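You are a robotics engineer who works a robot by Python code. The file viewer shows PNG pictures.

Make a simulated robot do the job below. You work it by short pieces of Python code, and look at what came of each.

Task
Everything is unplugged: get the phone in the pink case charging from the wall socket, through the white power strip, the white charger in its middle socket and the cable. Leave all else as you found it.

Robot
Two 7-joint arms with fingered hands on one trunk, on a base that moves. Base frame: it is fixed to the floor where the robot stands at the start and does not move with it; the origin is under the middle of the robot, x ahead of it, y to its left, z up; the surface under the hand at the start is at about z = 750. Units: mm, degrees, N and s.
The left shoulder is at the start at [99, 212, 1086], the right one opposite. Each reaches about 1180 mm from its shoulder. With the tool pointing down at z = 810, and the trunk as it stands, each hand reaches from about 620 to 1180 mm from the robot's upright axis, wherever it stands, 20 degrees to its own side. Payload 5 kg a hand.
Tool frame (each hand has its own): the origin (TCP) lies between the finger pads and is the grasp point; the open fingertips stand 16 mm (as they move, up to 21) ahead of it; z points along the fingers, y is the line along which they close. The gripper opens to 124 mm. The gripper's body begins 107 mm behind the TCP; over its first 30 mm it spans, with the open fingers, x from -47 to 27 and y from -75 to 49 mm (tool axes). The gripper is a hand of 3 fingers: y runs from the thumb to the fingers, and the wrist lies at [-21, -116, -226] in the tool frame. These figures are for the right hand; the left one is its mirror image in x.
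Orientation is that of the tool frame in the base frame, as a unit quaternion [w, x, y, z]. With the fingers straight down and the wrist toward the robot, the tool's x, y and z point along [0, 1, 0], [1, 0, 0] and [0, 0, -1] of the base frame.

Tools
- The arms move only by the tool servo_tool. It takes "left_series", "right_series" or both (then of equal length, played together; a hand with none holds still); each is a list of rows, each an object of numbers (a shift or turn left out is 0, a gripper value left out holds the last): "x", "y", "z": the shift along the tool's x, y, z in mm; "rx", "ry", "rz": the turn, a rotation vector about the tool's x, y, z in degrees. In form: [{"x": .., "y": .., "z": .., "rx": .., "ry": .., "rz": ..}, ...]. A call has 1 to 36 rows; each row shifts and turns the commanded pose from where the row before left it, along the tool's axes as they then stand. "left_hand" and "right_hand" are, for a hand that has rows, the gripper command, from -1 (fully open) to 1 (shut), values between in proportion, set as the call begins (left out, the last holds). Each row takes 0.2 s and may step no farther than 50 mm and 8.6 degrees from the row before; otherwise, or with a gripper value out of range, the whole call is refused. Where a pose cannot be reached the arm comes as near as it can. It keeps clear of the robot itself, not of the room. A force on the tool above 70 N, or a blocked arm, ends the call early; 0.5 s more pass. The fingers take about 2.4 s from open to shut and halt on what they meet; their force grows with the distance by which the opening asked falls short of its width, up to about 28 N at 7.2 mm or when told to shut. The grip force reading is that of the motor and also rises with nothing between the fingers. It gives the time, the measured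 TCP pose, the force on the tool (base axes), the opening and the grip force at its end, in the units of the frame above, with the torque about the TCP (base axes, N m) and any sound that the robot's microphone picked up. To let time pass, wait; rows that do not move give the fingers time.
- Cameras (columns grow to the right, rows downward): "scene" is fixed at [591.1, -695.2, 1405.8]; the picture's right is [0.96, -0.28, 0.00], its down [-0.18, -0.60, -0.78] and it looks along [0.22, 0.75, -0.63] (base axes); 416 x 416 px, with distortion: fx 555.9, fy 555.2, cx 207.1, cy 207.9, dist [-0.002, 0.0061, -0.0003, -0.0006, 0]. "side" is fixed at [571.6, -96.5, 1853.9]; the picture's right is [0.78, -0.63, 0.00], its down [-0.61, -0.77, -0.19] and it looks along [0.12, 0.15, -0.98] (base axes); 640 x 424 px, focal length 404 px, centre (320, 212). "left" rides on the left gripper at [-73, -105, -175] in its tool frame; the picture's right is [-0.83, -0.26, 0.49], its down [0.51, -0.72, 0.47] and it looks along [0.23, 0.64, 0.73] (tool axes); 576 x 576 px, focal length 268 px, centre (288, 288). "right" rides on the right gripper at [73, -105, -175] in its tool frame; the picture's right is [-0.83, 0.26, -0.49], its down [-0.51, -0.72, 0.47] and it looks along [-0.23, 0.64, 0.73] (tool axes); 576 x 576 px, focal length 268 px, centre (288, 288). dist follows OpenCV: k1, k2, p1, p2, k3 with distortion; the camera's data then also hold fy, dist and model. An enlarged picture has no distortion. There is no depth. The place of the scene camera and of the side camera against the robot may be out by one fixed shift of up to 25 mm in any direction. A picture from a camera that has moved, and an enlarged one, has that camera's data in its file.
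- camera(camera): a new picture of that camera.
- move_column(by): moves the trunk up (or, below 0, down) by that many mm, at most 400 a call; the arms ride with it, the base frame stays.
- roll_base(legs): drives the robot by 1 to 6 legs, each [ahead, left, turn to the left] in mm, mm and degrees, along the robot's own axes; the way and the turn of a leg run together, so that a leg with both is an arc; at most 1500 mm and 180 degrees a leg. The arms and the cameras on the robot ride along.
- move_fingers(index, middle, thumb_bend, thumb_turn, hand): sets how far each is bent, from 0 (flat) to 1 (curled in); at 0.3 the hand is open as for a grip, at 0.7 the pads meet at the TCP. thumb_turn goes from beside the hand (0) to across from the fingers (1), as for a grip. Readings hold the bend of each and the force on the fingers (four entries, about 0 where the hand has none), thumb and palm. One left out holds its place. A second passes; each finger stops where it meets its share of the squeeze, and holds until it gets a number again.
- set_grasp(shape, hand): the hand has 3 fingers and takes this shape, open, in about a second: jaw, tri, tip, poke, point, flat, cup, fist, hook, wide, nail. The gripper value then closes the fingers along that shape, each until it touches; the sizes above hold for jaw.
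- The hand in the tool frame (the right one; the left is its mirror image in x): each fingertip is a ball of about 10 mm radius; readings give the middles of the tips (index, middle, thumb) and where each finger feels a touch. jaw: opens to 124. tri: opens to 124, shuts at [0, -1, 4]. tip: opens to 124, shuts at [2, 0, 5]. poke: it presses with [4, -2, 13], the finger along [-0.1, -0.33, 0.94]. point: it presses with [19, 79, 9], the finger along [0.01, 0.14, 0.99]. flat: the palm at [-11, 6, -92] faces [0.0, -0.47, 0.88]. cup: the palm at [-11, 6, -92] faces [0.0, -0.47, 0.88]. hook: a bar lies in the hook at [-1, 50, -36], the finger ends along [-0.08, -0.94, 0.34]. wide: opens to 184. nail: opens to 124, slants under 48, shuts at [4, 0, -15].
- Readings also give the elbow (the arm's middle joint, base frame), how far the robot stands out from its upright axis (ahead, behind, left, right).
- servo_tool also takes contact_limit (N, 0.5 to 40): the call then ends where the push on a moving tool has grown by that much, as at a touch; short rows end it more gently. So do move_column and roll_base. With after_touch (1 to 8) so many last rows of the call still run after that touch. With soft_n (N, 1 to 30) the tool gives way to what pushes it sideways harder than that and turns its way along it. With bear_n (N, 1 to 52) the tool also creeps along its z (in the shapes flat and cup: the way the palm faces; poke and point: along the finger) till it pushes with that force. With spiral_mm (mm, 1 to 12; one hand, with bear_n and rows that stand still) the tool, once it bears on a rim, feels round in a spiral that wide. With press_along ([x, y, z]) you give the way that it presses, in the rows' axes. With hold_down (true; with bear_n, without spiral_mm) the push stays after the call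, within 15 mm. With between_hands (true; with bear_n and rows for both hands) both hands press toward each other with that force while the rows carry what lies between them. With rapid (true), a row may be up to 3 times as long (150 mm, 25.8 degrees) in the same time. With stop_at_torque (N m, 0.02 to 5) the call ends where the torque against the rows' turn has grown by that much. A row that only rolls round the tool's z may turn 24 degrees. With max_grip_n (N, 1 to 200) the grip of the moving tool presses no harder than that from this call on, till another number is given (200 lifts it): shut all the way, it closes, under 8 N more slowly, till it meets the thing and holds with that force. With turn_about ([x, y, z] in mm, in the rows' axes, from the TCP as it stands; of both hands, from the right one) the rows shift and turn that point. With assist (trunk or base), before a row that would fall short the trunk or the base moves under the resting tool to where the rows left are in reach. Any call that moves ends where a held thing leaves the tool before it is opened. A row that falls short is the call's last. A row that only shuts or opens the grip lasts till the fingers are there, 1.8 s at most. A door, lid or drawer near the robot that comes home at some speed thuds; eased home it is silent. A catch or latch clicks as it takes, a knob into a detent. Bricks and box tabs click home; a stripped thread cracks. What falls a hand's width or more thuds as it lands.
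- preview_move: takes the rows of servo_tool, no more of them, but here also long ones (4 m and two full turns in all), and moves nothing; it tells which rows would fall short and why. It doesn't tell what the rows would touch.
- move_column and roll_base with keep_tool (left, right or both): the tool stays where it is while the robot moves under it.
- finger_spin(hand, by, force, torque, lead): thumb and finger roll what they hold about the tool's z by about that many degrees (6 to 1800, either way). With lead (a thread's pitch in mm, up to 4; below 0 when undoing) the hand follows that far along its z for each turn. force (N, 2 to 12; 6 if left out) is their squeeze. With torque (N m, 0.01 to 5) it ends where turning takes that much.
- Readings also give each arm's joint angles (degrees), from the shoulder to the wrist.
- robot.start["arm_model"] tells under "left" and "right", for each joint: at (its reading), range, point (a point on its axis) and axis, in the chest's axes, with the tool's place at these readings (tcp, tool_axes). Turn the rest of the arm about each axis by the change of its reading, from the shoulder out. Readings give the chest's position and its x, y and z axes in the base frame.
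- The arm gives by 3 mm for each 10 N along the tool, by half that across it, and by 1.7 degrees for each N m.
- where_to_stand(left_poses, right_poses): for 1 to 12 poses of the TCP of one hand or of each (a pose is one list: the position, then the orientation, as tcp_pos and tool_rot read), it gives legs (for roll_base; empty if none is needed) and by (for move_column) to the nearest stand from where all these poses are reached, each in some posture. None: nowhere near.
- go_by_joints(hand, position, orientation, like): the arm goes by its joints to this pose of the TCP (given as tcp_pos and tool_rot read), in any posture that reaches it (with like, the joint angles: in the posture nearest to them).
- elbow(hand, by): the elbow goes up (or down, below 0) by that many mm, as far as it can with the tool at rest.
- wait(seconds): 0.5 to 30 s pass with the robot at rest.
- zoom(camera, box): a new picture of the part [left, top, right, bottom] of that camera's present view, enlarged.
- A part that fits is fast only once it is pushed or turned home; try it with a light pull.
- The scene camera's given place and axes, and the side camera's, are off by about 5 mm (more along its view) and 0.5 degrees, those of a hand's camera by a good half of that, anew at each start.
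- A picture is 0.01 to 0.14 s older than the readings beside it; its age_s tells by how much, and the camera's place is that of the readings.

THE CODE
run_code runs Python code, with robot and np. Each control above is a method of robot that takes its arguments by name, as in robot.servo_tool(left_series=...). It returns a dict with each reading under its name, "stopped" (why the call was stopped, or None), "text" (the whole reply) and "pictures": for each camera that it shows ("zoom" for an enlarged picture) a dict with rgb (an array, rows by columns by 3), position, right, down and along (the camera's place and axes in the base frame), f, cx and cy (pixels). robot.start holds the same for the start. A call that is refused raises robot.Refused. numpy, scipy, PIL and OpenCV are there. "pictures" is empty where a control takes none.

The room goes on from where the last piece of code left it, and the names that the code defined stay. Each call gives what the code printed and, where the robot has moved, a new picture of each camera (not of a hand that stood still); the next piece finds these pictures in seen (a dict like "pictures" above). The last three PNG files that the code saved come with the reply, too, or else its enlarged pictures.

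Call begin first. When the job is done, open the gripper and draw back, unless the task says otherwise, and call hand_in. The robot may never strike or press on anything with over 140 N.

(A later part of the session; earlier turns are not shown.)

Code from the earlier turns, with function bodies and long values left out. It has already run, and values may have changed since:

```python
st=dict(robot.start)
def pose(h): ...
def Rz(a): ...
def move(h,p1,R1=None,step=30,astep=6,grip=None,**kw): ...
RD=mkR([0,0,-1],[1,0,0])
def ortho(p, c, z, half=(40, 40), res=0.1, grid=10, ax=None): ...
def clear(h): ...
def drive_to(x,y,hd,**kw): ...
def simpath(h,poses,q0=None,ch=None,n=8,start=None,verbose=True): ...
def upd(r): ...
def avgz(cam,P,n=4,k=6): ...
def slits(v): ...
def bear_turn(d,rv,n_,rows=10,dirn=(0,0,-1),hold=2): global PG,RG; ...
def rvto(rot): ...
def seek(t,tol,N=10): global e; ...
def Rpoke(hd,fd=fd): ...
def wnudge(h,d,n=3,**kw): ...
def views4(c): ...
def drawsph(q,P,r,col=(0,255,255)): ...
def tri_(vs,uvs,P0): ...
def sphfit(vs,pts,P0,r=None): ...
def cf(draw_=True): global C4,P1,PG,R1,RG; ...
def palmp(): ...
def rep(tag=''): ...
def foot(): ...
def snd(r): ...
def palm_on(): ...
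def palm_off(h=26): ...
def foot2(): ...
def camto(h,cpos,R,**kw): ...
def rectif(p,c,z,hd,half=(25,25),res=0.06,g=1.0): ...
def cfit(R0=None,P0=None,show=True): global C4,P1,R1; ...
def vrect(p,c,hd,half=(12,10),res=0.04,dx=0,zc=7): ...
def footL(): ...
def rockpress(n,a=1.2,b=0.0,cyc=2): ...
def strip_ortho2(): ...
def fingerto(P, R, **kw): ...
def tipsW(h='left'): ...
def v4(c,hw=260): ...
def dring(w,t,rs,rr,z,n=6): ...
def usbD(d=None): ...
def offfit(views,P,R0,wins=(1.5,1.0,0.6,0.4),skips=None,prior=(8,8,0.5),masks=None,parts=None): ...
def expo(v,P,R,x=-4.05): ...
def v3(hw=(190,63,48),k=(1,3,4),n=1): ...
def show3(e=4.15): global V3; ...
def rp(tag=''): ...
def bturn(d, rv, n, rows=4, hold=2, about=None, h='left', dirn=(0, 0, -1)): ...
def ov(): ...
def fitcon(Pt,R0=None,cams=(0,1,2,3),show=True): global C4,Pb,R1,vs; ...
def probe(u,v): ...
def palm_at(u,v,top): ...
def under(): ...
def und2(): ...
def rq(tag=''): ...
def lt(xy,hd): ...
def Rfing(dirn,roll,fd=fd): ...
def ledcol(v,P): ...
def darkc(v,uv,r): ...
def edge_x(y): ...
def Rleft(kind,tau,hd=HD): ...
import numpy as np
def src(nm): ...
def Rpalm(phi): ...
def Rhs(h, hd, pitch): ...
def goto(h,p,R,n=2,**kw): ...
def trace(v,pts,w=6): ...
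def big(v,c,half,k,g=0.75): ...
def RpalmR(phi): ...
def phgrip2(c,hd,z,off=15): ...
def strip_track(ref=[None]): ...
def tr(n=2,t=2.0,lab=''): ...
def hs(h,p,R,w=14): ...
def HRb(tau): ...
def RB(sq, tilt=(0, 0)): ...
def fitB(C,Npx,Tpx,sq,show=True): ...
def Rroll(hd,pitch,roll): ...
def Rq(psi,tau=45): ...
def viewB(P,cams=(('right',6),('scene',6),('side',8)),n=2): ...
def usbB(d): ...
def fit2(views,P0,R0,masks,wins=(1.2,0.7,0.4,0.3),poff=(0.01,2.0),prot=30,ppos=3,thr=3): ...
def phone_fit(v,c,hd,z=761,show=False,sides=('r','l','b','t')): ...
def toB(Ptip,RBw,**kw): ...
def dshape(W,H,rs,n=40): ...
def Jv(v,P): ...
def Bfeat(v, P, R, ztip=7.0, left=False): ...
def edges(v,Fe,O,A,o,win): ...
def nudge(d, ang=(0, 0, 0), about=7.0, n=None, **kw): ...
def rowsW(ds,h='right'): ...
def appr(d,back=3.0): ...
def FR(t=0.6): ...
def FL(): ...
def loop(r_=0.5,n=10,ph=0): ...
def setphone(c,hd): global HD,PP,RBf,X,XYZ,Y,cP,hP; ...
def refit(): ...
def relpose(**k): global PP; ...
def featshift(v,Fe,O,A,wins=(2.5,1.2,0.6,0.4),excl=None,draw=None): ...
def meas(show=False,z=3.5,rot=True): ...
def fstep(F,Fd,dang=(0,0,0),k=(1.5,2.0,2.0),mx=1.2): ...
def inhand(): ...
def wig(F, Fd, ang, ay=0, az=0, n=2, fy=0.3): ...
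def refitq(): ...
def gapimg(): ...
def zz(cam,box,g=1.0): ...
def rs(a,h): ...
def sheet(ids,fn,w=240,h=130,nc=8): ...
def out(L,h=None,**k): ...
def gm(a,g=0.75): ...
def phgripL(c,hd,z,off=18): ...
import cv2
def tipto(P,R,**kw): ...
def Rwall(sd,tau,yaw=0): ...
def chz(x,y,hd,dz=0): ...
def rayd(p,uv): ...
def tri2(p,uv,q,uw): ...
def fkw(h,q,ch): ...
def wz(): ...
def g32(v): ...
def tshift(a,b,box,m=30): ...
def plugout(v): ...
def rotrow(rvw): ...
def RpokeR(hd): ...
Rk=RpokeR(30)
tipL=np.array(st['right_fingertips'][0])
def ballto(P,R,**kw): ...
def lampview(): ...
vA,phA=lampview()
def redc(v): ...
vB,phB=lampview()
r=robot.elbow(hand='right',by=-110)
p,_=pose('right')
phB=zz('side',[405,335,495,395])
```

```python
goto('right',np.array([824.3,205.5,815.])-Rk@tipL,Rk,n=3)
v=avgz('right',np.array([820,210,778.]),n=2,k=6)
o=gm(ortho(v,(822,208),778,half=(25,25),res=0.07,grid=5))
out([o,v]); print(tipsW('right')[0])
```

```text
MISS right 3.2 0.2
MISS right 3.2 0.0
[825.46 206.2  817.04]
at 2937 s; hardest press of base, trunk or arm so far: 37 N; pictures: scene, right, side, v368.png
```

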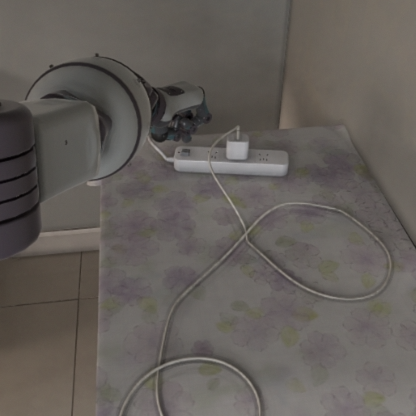

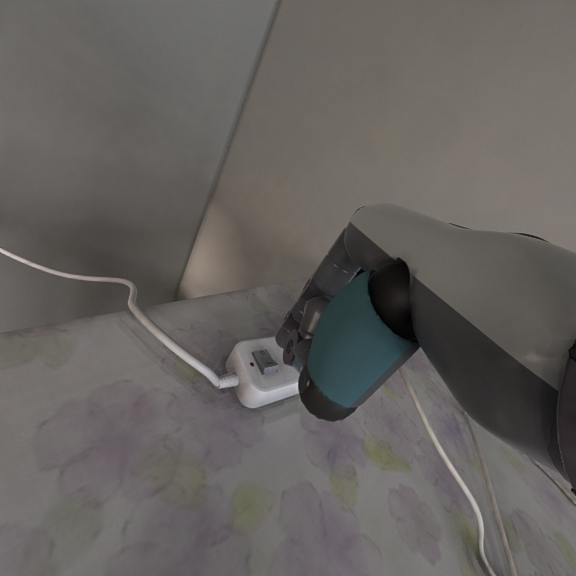

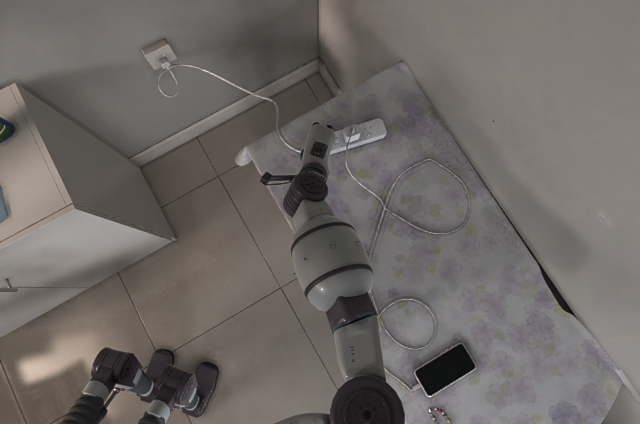

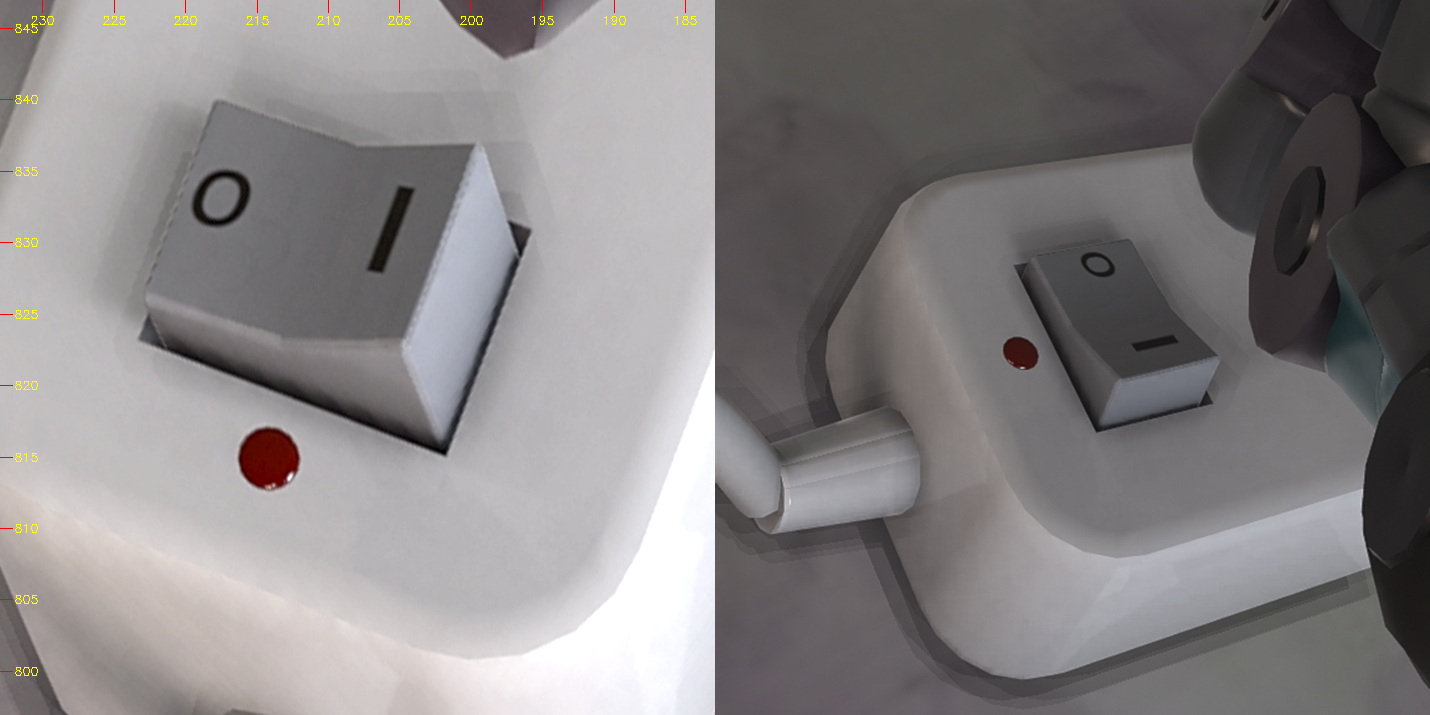

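```python
goto('right',np.array([825.6,204.6,803.])-Rk@tipL,Rk,n=3)
print(tipsW('right')[0])
r=robot.servo_tool(right_series=rowsW([np.array([0,0,-1.5])]*12+[np.array([0,0,3.])]*4),contact_limit=7,after_touch=4); upd(r)
print(r['stopped'],r.get('heard'),tipsW('right')[0],st['right_ft_force'])
ph1=zz('side',[405,335,495,395])
p,_=pose('right'); move('right',p+[0,0,16],Rk,step=8)
vC,ph2=lampview()
out([vC,ph1,ph2])
```

```text
[825.37 205.8  801.84]
   >> ['heard: click'] 2943.3
None click [825.41 206.24 804.71] [0.4, -0.5, -0.4]
at 2944 s; hardest press of base, trunk or arm so far: 37 N; pictures: scene, right, side, v369.png
```

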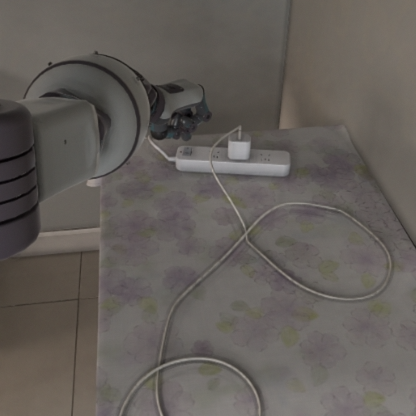

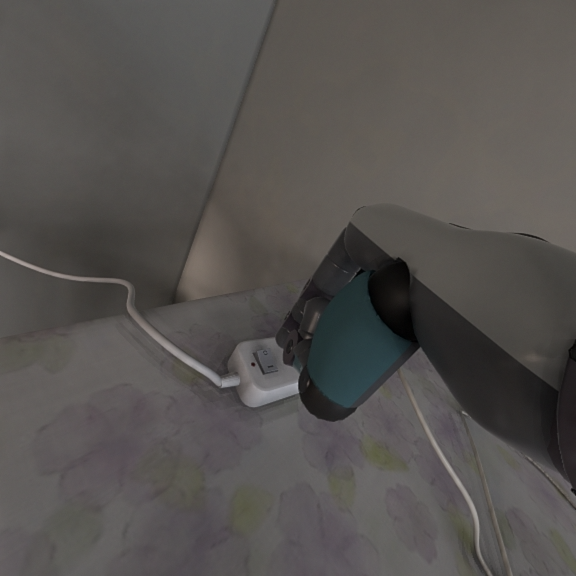

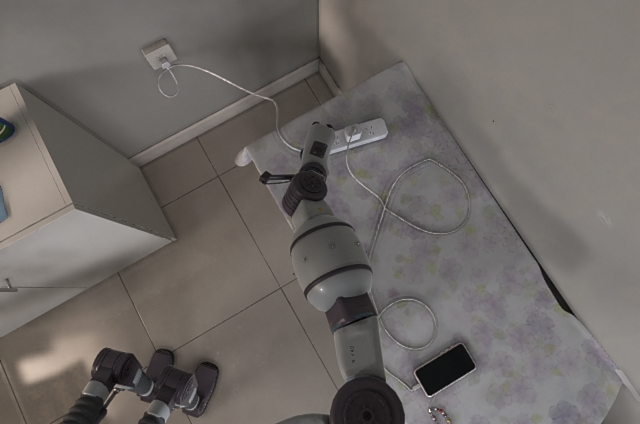

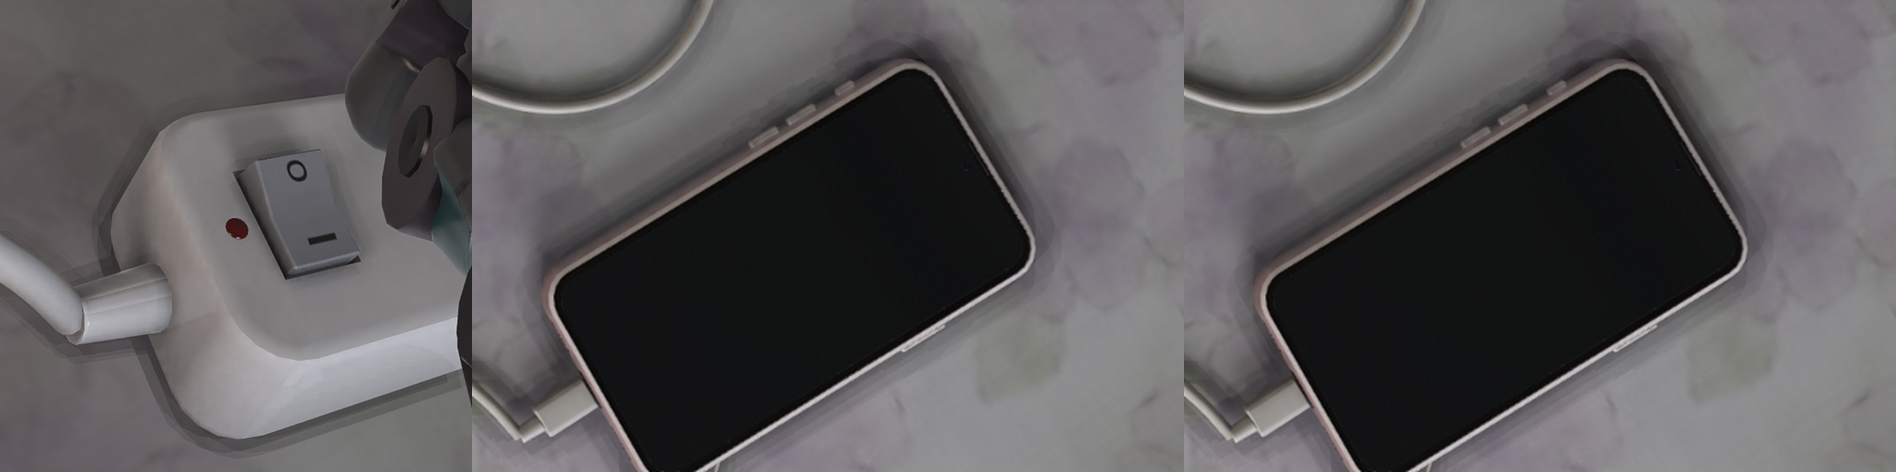

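```python
p,_=pose('right'); move('right',p+[-10,0,110],Rk,step=15)
r=robot.set_grasp(shape='tri',hand='right'); upd(r)
r=robot.servo_tool(right_series=[{}]*3,right_hand=-0.1); upd(r)
simpath('right',[(np.array([925,175,920.]),Rz(-20)@RD),(np.array([925,175,804.5]),Rz(-20)@RD),(np.array([929,208,804.5]),Rz(14)@RD)])
move('right',np.array([925,175,920.]),Rz(-20)@RD,step=15,astep=4)
print(st['right_tcp_pos'],st['right_width'],clear('right'),st['right_joint angles'])
pc=np.array([927,174,821.])
v=avgz('right',pc,n=1,k=2)
out([gm(ortho(v,(927,174),821,half=(50,50),res=0.125,grid=10)),gm(ortho(v,(910,180),778,half=(130,130),res=0.325,grid=20))])
```

```text
[925. 175. 920.] [ 135.   40. -111.   64.   66.  -76.   85.] {'cab': 583, 'items': 586, 'table': 299, 'wallL': 504} [ 544. -157. 1200.]
[925. 175. 804.] [ 127.   38. -112.   62.   63.  -69.   90.] {'cab': 628, 'items': 601, 'table': 204, 'wallL': 504} [ 548. -144. 1147.]
[929. 208. 804.] [ 126.   42. -110.   63.   69.  -50.   56.] {'cab': 630, 'items': 602, 'table': 204, 'wallL': 507} [ 548. -171. 1141.]
[925.1, 175.0, 919.4] 67.8 {'cab': 671, 'items': 606, 'table': 319, 'wallL': 504} [134.3, 39.4, -110.7, 63.7, 66.6, -75.8, 85.1]
at 2952 s; hardest press of base, trunk or arm so far: 37 N; pictures: scene, right, side, v370.png
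```

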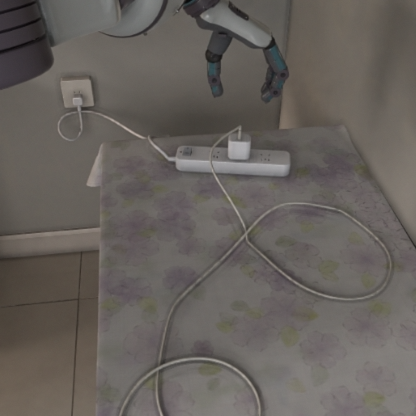

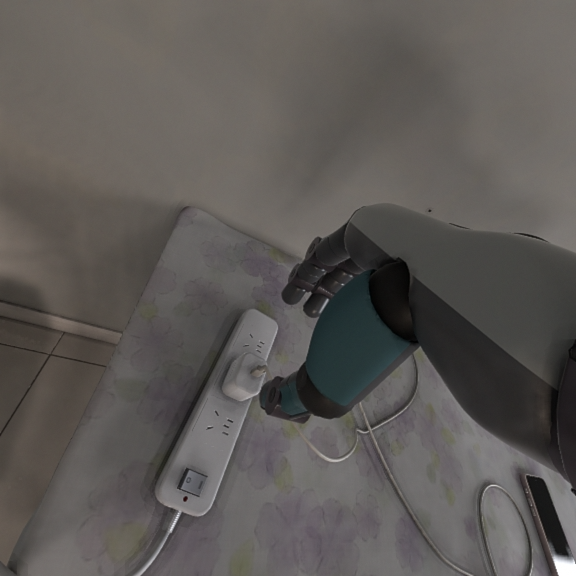

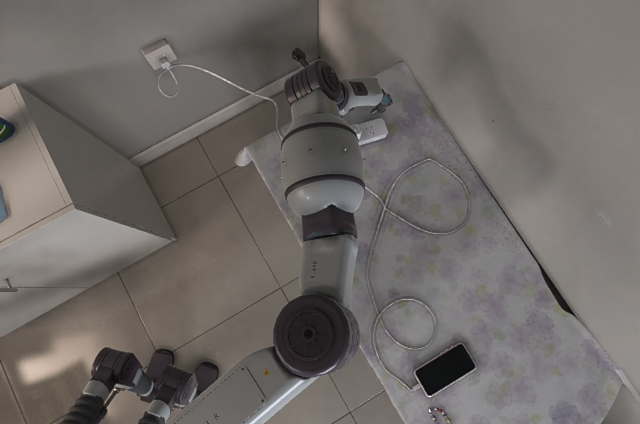

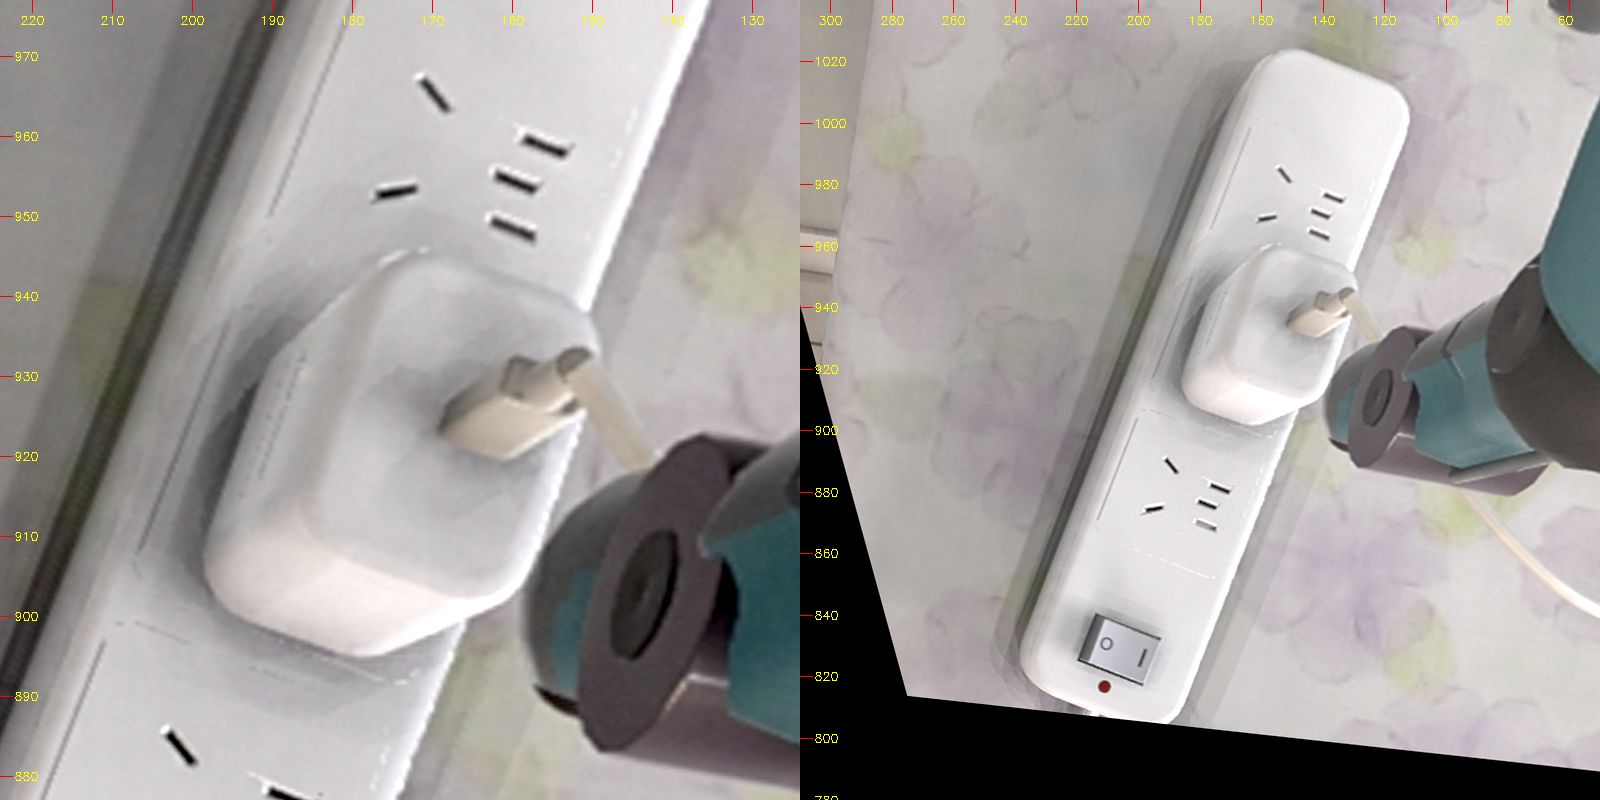

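```python
Rt=Rz(-21)@RD
goto('right',np.array([924,166,870.]),Rt)
move('right',np.array([924,166,804.5]),Rt,step=5,contact_limit=3)
print(st['stopped'],st['right_tcp_pos'],tipsW('right'))
v=avgz('right',np.array([924,166,810.]),n=1,k=2)
out([gm(np.array(v['rgb'])),zz('scene',[180,70,310,200])])
```

```text
None [924.7, 167.0, 802.9] [[969.15 163.15 797.83]
 [961.16 138.91 798.07]
 [882.63 182.98 799.15]]
at 2958 s; hardest press of base, trunk or arm so far: 37 N; pictures: scene, right, side, v371.png
```

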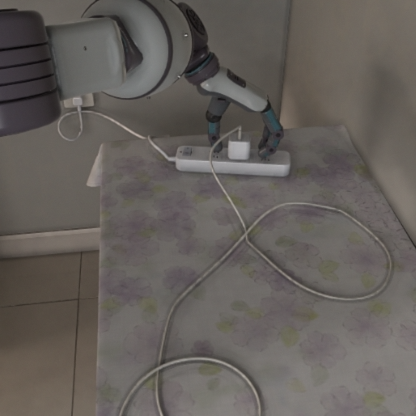

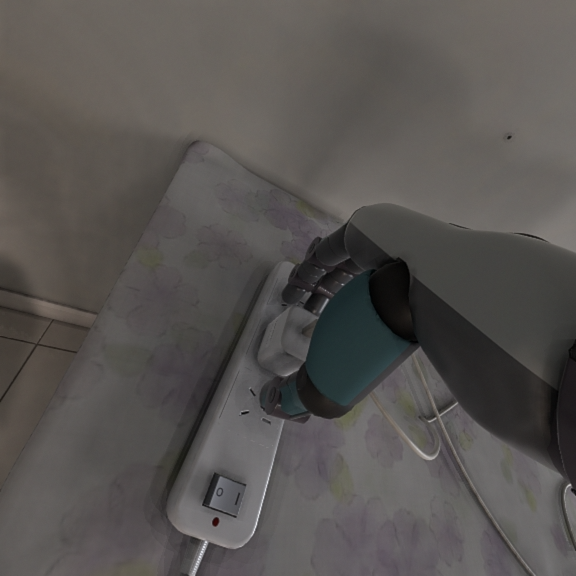

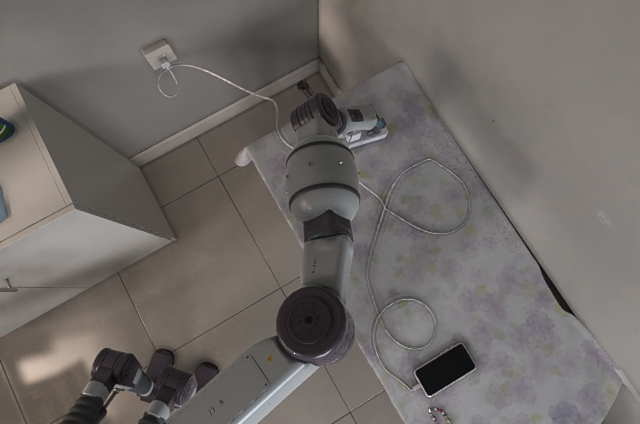

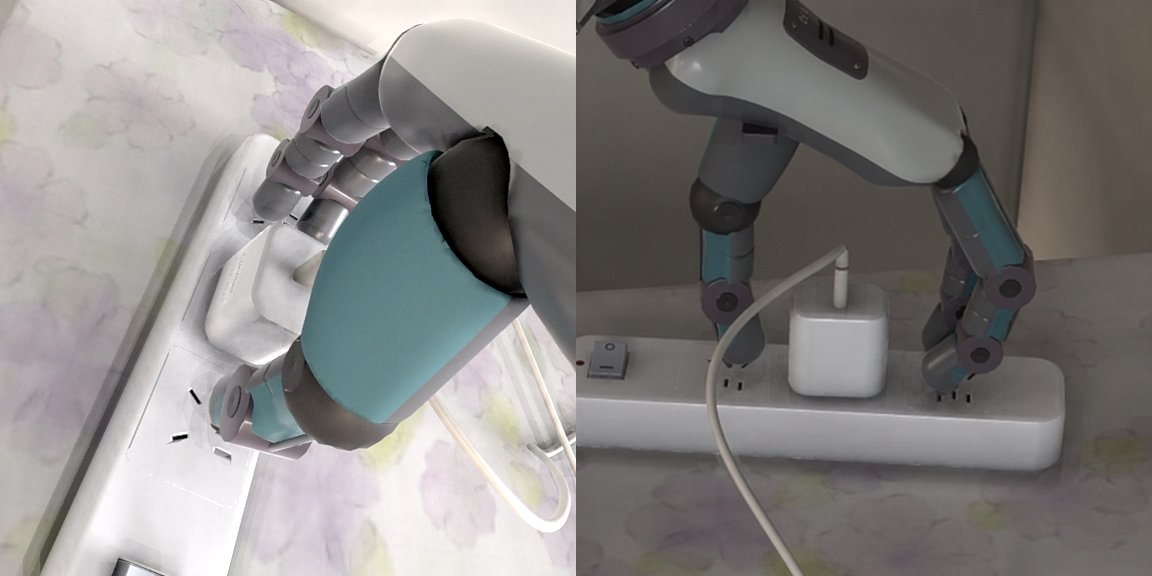

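```python
def ledpos():
    v=robot.camera(camera='right')['pictures']['right']
    best_=None
    p,Rh=pose('right')
    g=np.r_[(p-116*Rh[:,1])[:2],778]
    v=avgz('right',g,n=1,k=2.5)
    a=np.asarray(v['rgb']).astype(float); m=(a[...,0]>1.9*a[...,1]+10)&(a[...,0]>35)&(a[...,0]>1.9*a[...,2]+10)
    n,lab,stt,cen=cv2.connectedComponentsWithStats(m.astype('uint8'))
    k=1+np.argmax(stt[1:,4]); o,d=rayd(v,cen[k]); P=o+d*(778-o[2])/d[2]
    return P
def spose():
    P=ledpos(); p,Rh=pose('right'); h=np.degrees(np.arctan2(p[1]-P[1],p[0]-P[0]))+1.8
    c=P[:2]+101*np.array([np.cos(np.radians(h)),np.sin(np.radians(h))])
    return np.round(np.r_[P[:2],c,h],1)
print('led,centre,hd',spose())
r=robot.servo_tool(right_series=[{}]*5,right_hand=0.5,max_grip_n=14); upd(r)
print(st['right_width'],st['right_finger forces'],st['right_ft_force'],spose())
p,Rh=pose('right')
move('right',np.array([929,197,p[2]+0.5]),Rz(12)@RD,step=3,astep=2.5)
print(st['stopped'],st['right_tcp_pos'],st['right_width'],st['right_finger forces'],st['right_ft_force'],st['right_moment'],spose())
out([zz('scene',[160,60,310,210]),robot.camera(camera='right')['pictures']['right']])
```

```text
led,centre,hd [817.  213.1 911.1 176.3 -21.4]
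36.7 [5.8, 5.6, 0.0, 0.0, 11.4, 0.1] [-0.6, 0.3, -0.6] [819.9 217.  912.3 176.5 -23.7]
None [928.5, 196.7, 803.0] 36.6 [5.8, 6.5, 0.0, 0.0, 12.0, 0.0] [-0.5, 0.2, 0.8] [-0.01, 0.0, -0.13] [814.  187.  914.3 198.7   6.6]
at 2963 s; hardest press of base, trunk or arm so far: 37 N; pictures: scene, right, side, v372.png
```

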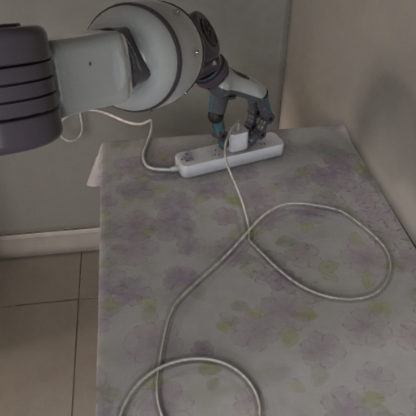

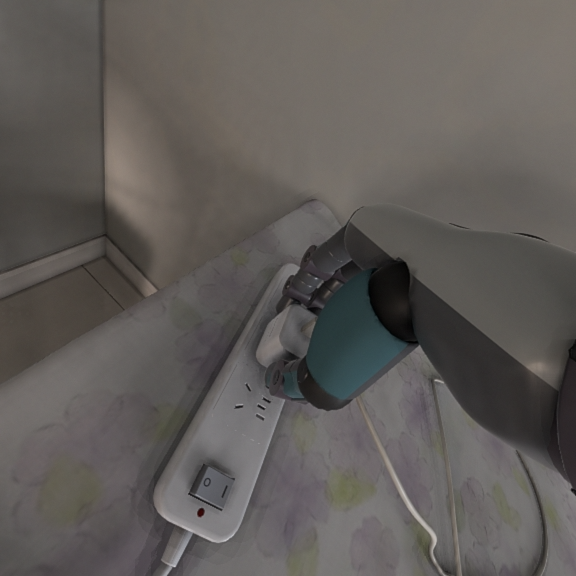

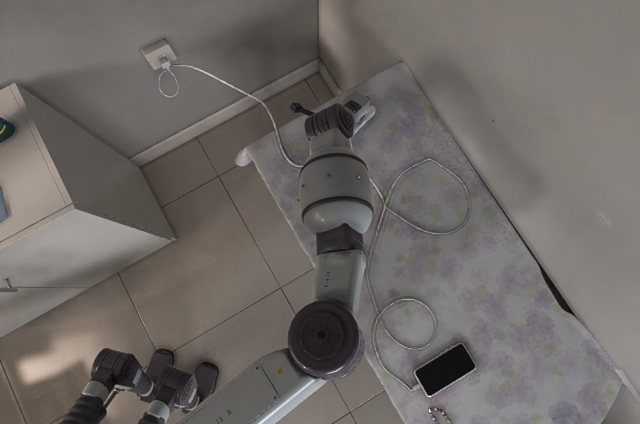

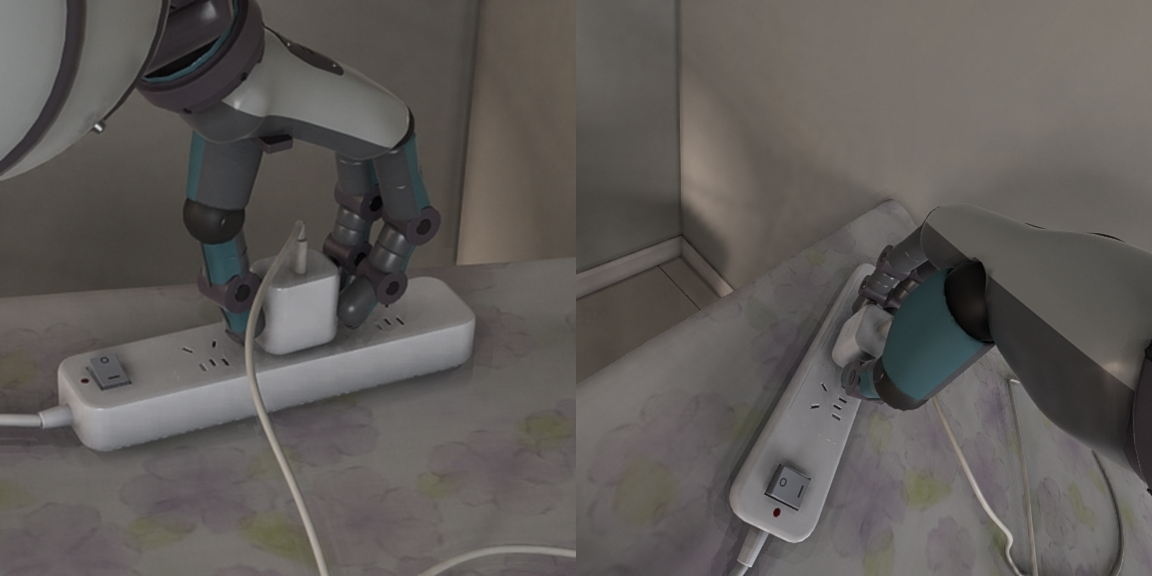

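```python
p,Rh=pose('right')
move('right',np.array([928,195,p[2]]),Rz(18)@RD,step=3,astep=2)
print(st['right_ft_force'],st['right_moment'],spose())
a0=zz('scene',[205,105,275,175])
r=robot.servo_tool(right_series=rowsW([np.array([0,0,1.5])]*3+[np.zeros(3)]*2)); upd(r)
print('lifted',FR(0.6),st['right_tcp_pos'],st['right_moment'],r.get('heard'))
a1=zz('scene',[205,105,275,175])
r=robot.servo_tool(right_series=rowsW([np.array([0,0,-1.5])]*3+[np.zeros(3)]*2)); upd(r)
print('down',FR(0.6),st['right_tcp_pos'],spose())
out([gm(a0),gm(a1)],h=700)
```

```text
[0.4, 1.6, 0.0] [-0.02, 0.03, -0.19] [815.  171.8 913.2 195.3  13.5]
lifted [ 0.26  0.51 -2.65] [929.1, 195.6, 807.0] [0.05, -0.04, -0.16] None
down [ 0.48  0.72 -0.97] [928.1, 195.3, 803.5] [815.7 171.7 913.8 195.5  13.7]
at 2968 s; hardest press of base, trunk or arm so far: 37 N; pictures: scene, right, side, v373.png
```

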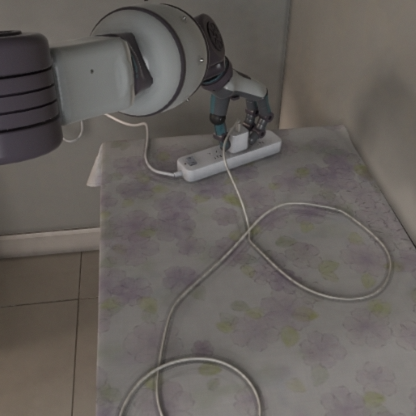

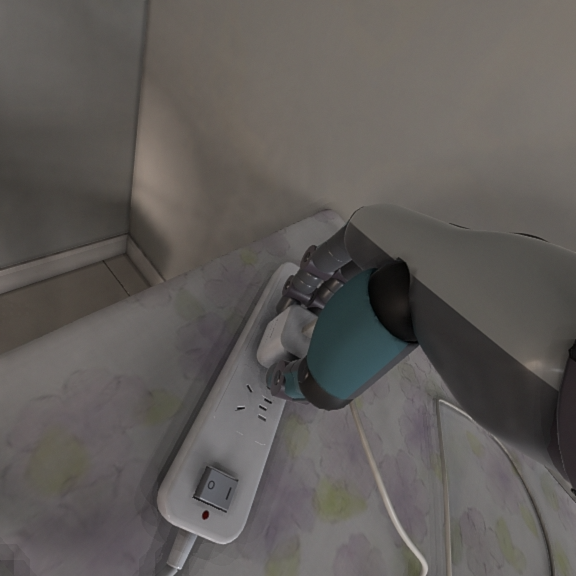

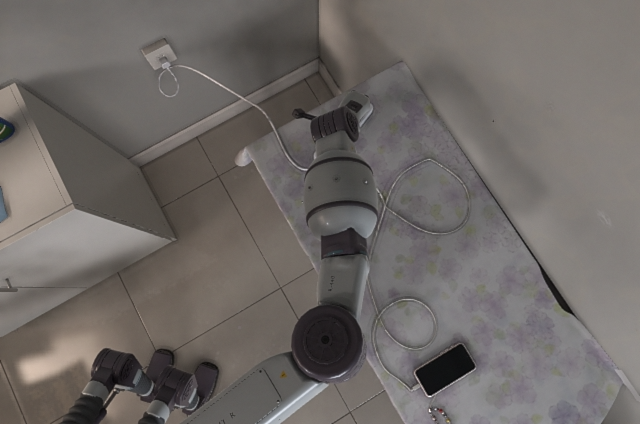

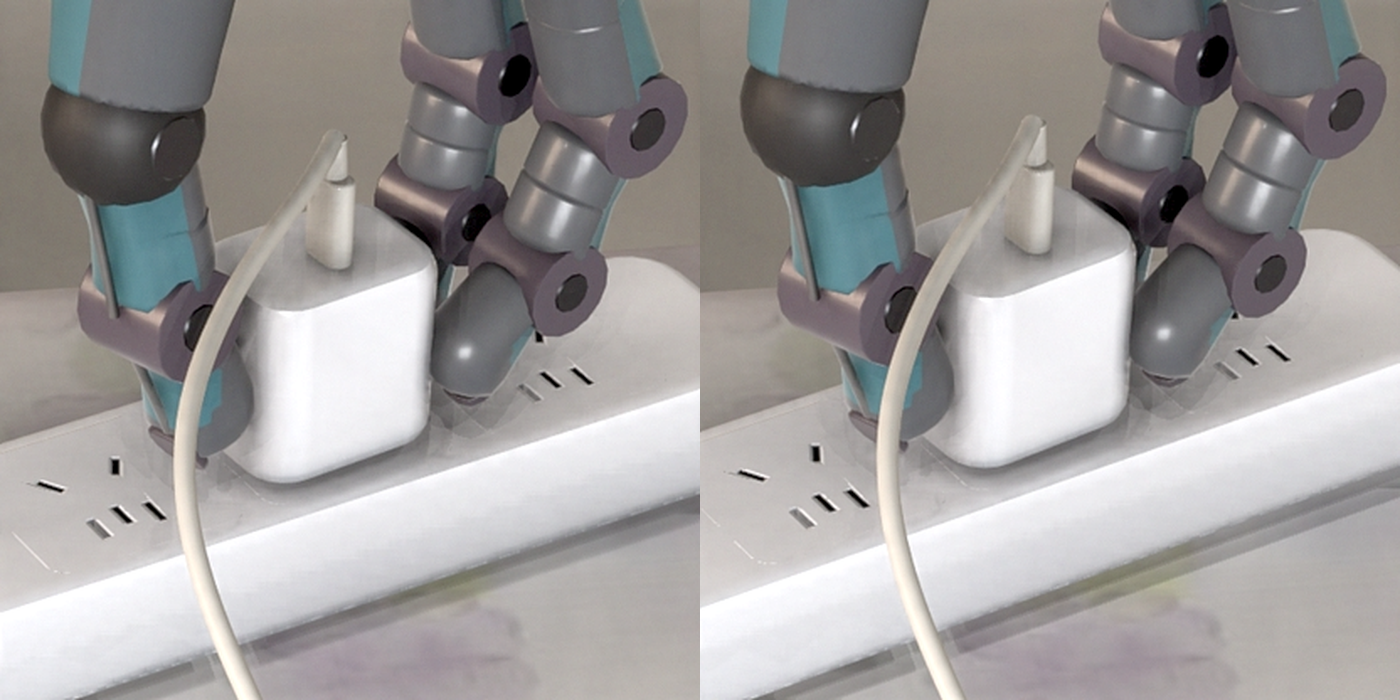

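```python
def MF(t=0.6):
    r=robot.wait(seconds=t); upd(r)
    return np.round(st['right_mean force'],2),st['right_moment']
r=robot.servo_tool(right_series=rowsW([np.array([0,0,-0.8])]+[np.zeros(3)]*2)); upd(r)
print(MF(),st['right_tcp_pos'],spose())
for k in range(4):
    p,Rh=pose('right')
    row=rowsW([np.array([0,2.0,0])])[0]; row['rz']=2.0
    r=robot.servo_tool(right_series=[row,{}]); upd(r)
    print(MF(),st['right_tcp_pos'],round(float(np.degrees(np.arctan2(pose('right')[1][1,1],pose('right')[1][0,1]))),1),spose())
```

```text
(array([-0.36,  1.28, -0.31]), [-0.01, 0.05, -0.08]) [928.1, 195.5, 803.4] [815.6 172.4 913.8 195.8  13.4]
(array([-0.55, -0.05, -0.25]), [-0.02, 0.01, -0.06]) [929.2, 197.3, 803.9] 16.1 [815.3 175.2 913.8 197.5  12.8]
(array([-0.44,  0.1 ,  1.03]), [-0.02, -0.02, 0.01]) [929.0, 198.7, 802.7] 14.2 [813.7 179.8 912.8 199.3  11.1]
(array([-0.55, -0.08,  0.48]), [0.01, 0.01, -0.01]) [929.7, 201.3, 802.9] 12.2 [814.7 184.3 914.1 202.2  10.2]
(array([-0.26, -0.65, -0.03]), [-0.02, -0.01, -0.02]) [927.8, 201.9, 803.1] 10.1 [814.1 190.1 914.2 203.7   7.7]
at 2974 s; hardest press of base, trunk or arm so far: 37 N; pictures: scene, right, side, 7281_zoom.png, 7286_zoom.png, 7291_zoom.png
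```

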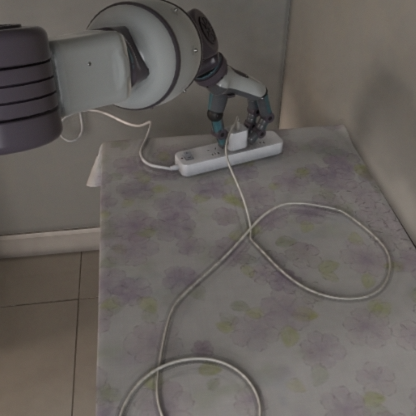

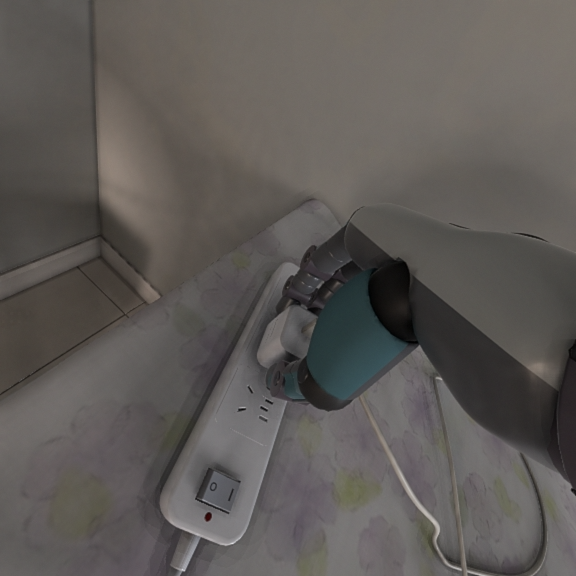

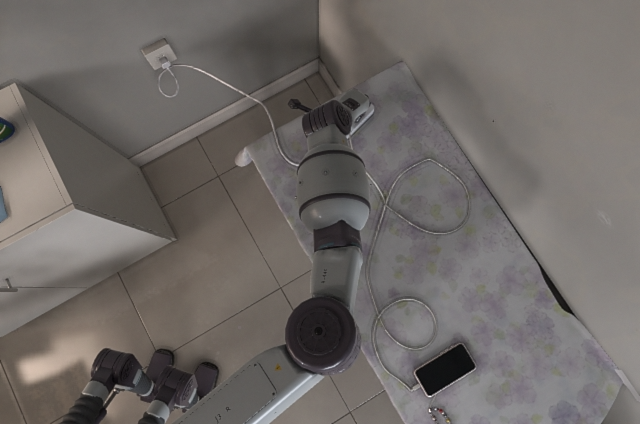

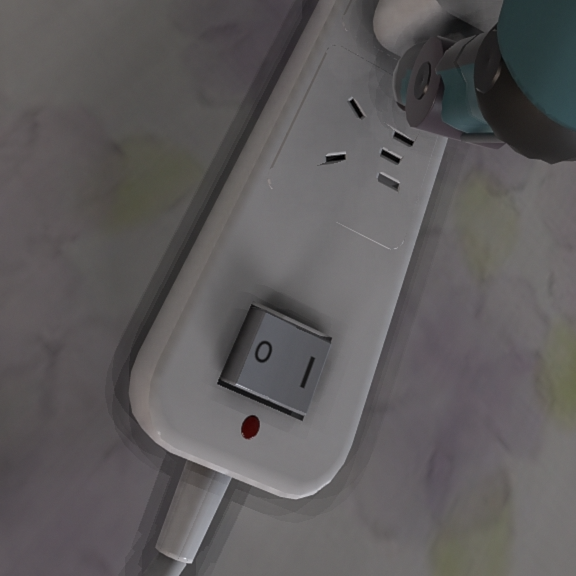

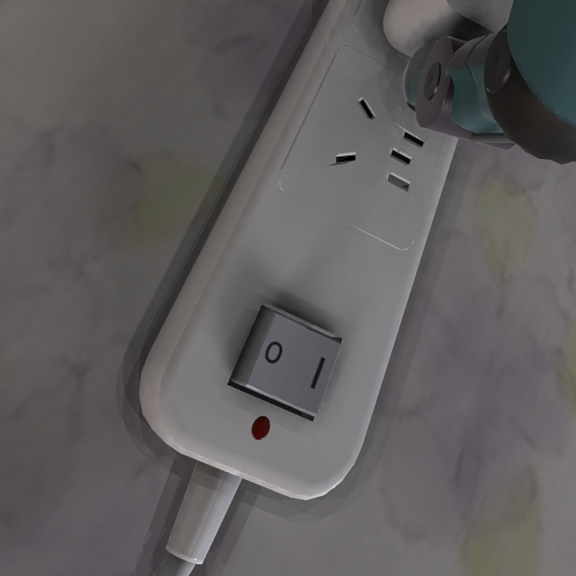

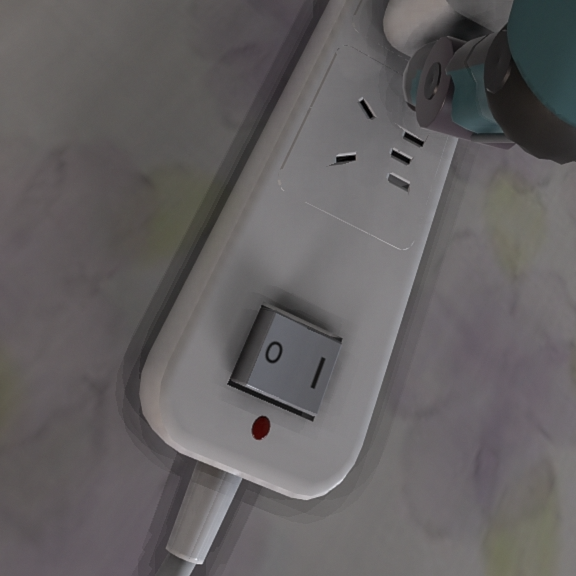

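```python
r=robot.servo_tool(right_series=[{}]*3,right_hand=-0.1); upd(r)
print(st['right_width'],spose())
p,Rh=pose('right')
move('right',p+[0,0,120],Rh,step=12)
print(st['stopped'])
move('right',np.array([700,300,1000.]),Rz(20)@RD,step=25)
print(st['right_elbow'],clear('right'))
print(strip_track())
r=robot.wait(seconds=5); upd(r)
print(strip_track())
out([zz('scene',[150,70,310,230]),zz('side',[270,80,420,180])])
```

```text
66.5 [814.1 190.2 914.2 203.7   7.7]
None
[533.4, -193.1, 1246.6] {'cab': 514, 'items': 464, 'table': 407, 'wallL': 484}
[917.07 198.25   8.05   0.44]
[917.08 198.37   8.25   0.43]
at 2986 s; hardest press of base, trunk or arm so far: 37 N; pictures: scene, right, side, v374.png
```

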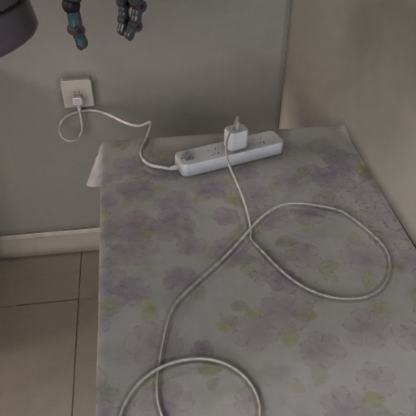

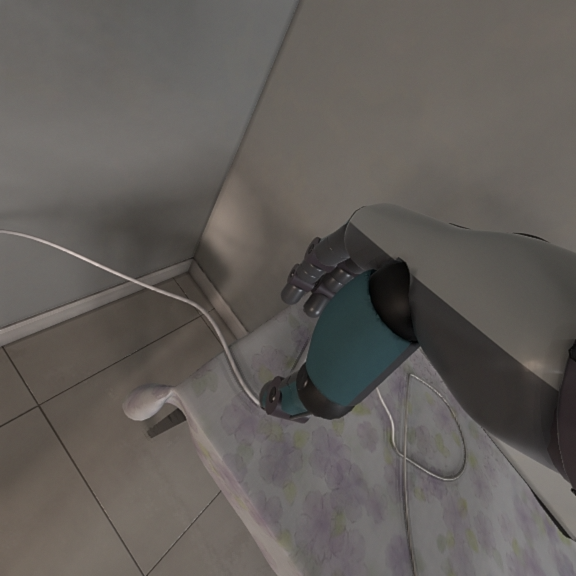

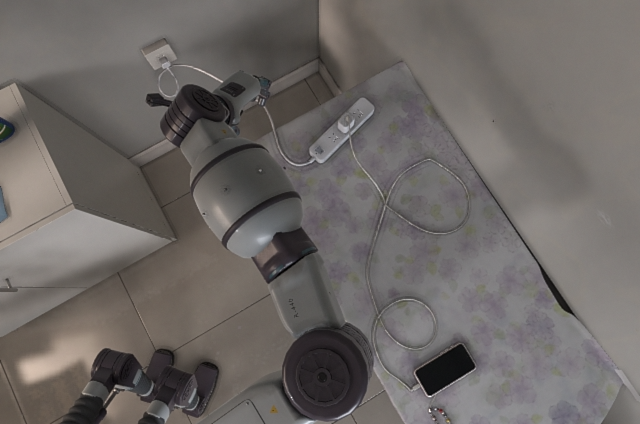

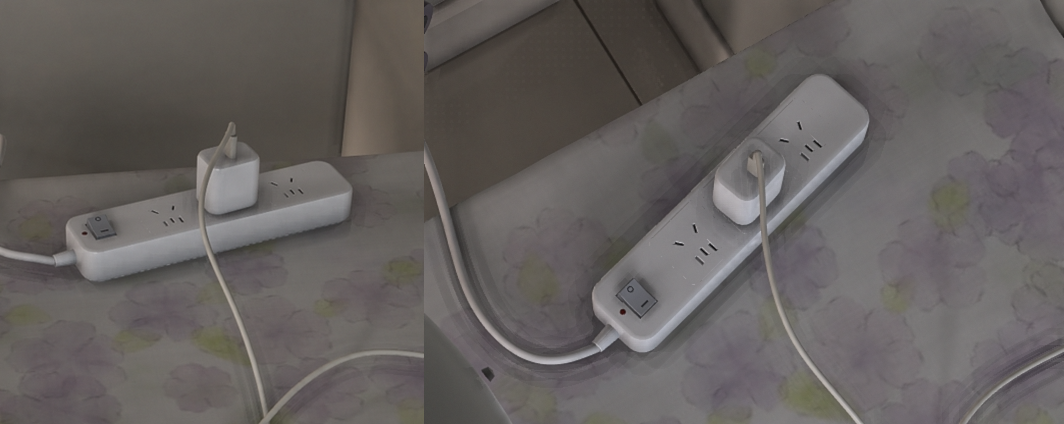

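```python
drive_to(-300,-200,20)
print(clear('left'),clear('right'),st['right_tcp_pos'],st['left_tcp_pos'])
r=robot.servo_tool(left_series=[{}]*5,right_series=[{}]*5,left_hand=-1,right_hand=-1); upd(r)
print(st['left_width'],st['right_width'])
print(strip_track())
r=robot.wait(seconds=20); upd(r); print(r.get('heard'))
print(strip_track())
out([gm(zz('scene',[45,60,115,130])),gm(zz('scene',[160,120,230,190])),gm(zz('scene',[200,100,270,170]))],h=620)
out([gm(zz('side',[385,335,495,408])),robot.camera(camera='side')['pictures']['side']],h=600)
```

```text
base [-305.4, -201.1, 20.2] None []
{'cab': 549, 'items': 400, 'table': 820, 'wallL': 507} {'cab': 667, 'items': 624, 'table': 416, 'wallL': 863} [586.7, -97.9, 997.7] [342.6, 99.2, 1437.6]
122.8 116.5
[917.07 198.25   8.05   0.45]
None
[917.07 198.25   8.05   0.45]
at 3018 s; hardest press of base, trunk or arm so far: 37 N; pictures: scene, right, left, side, v375.png, v376.png
```

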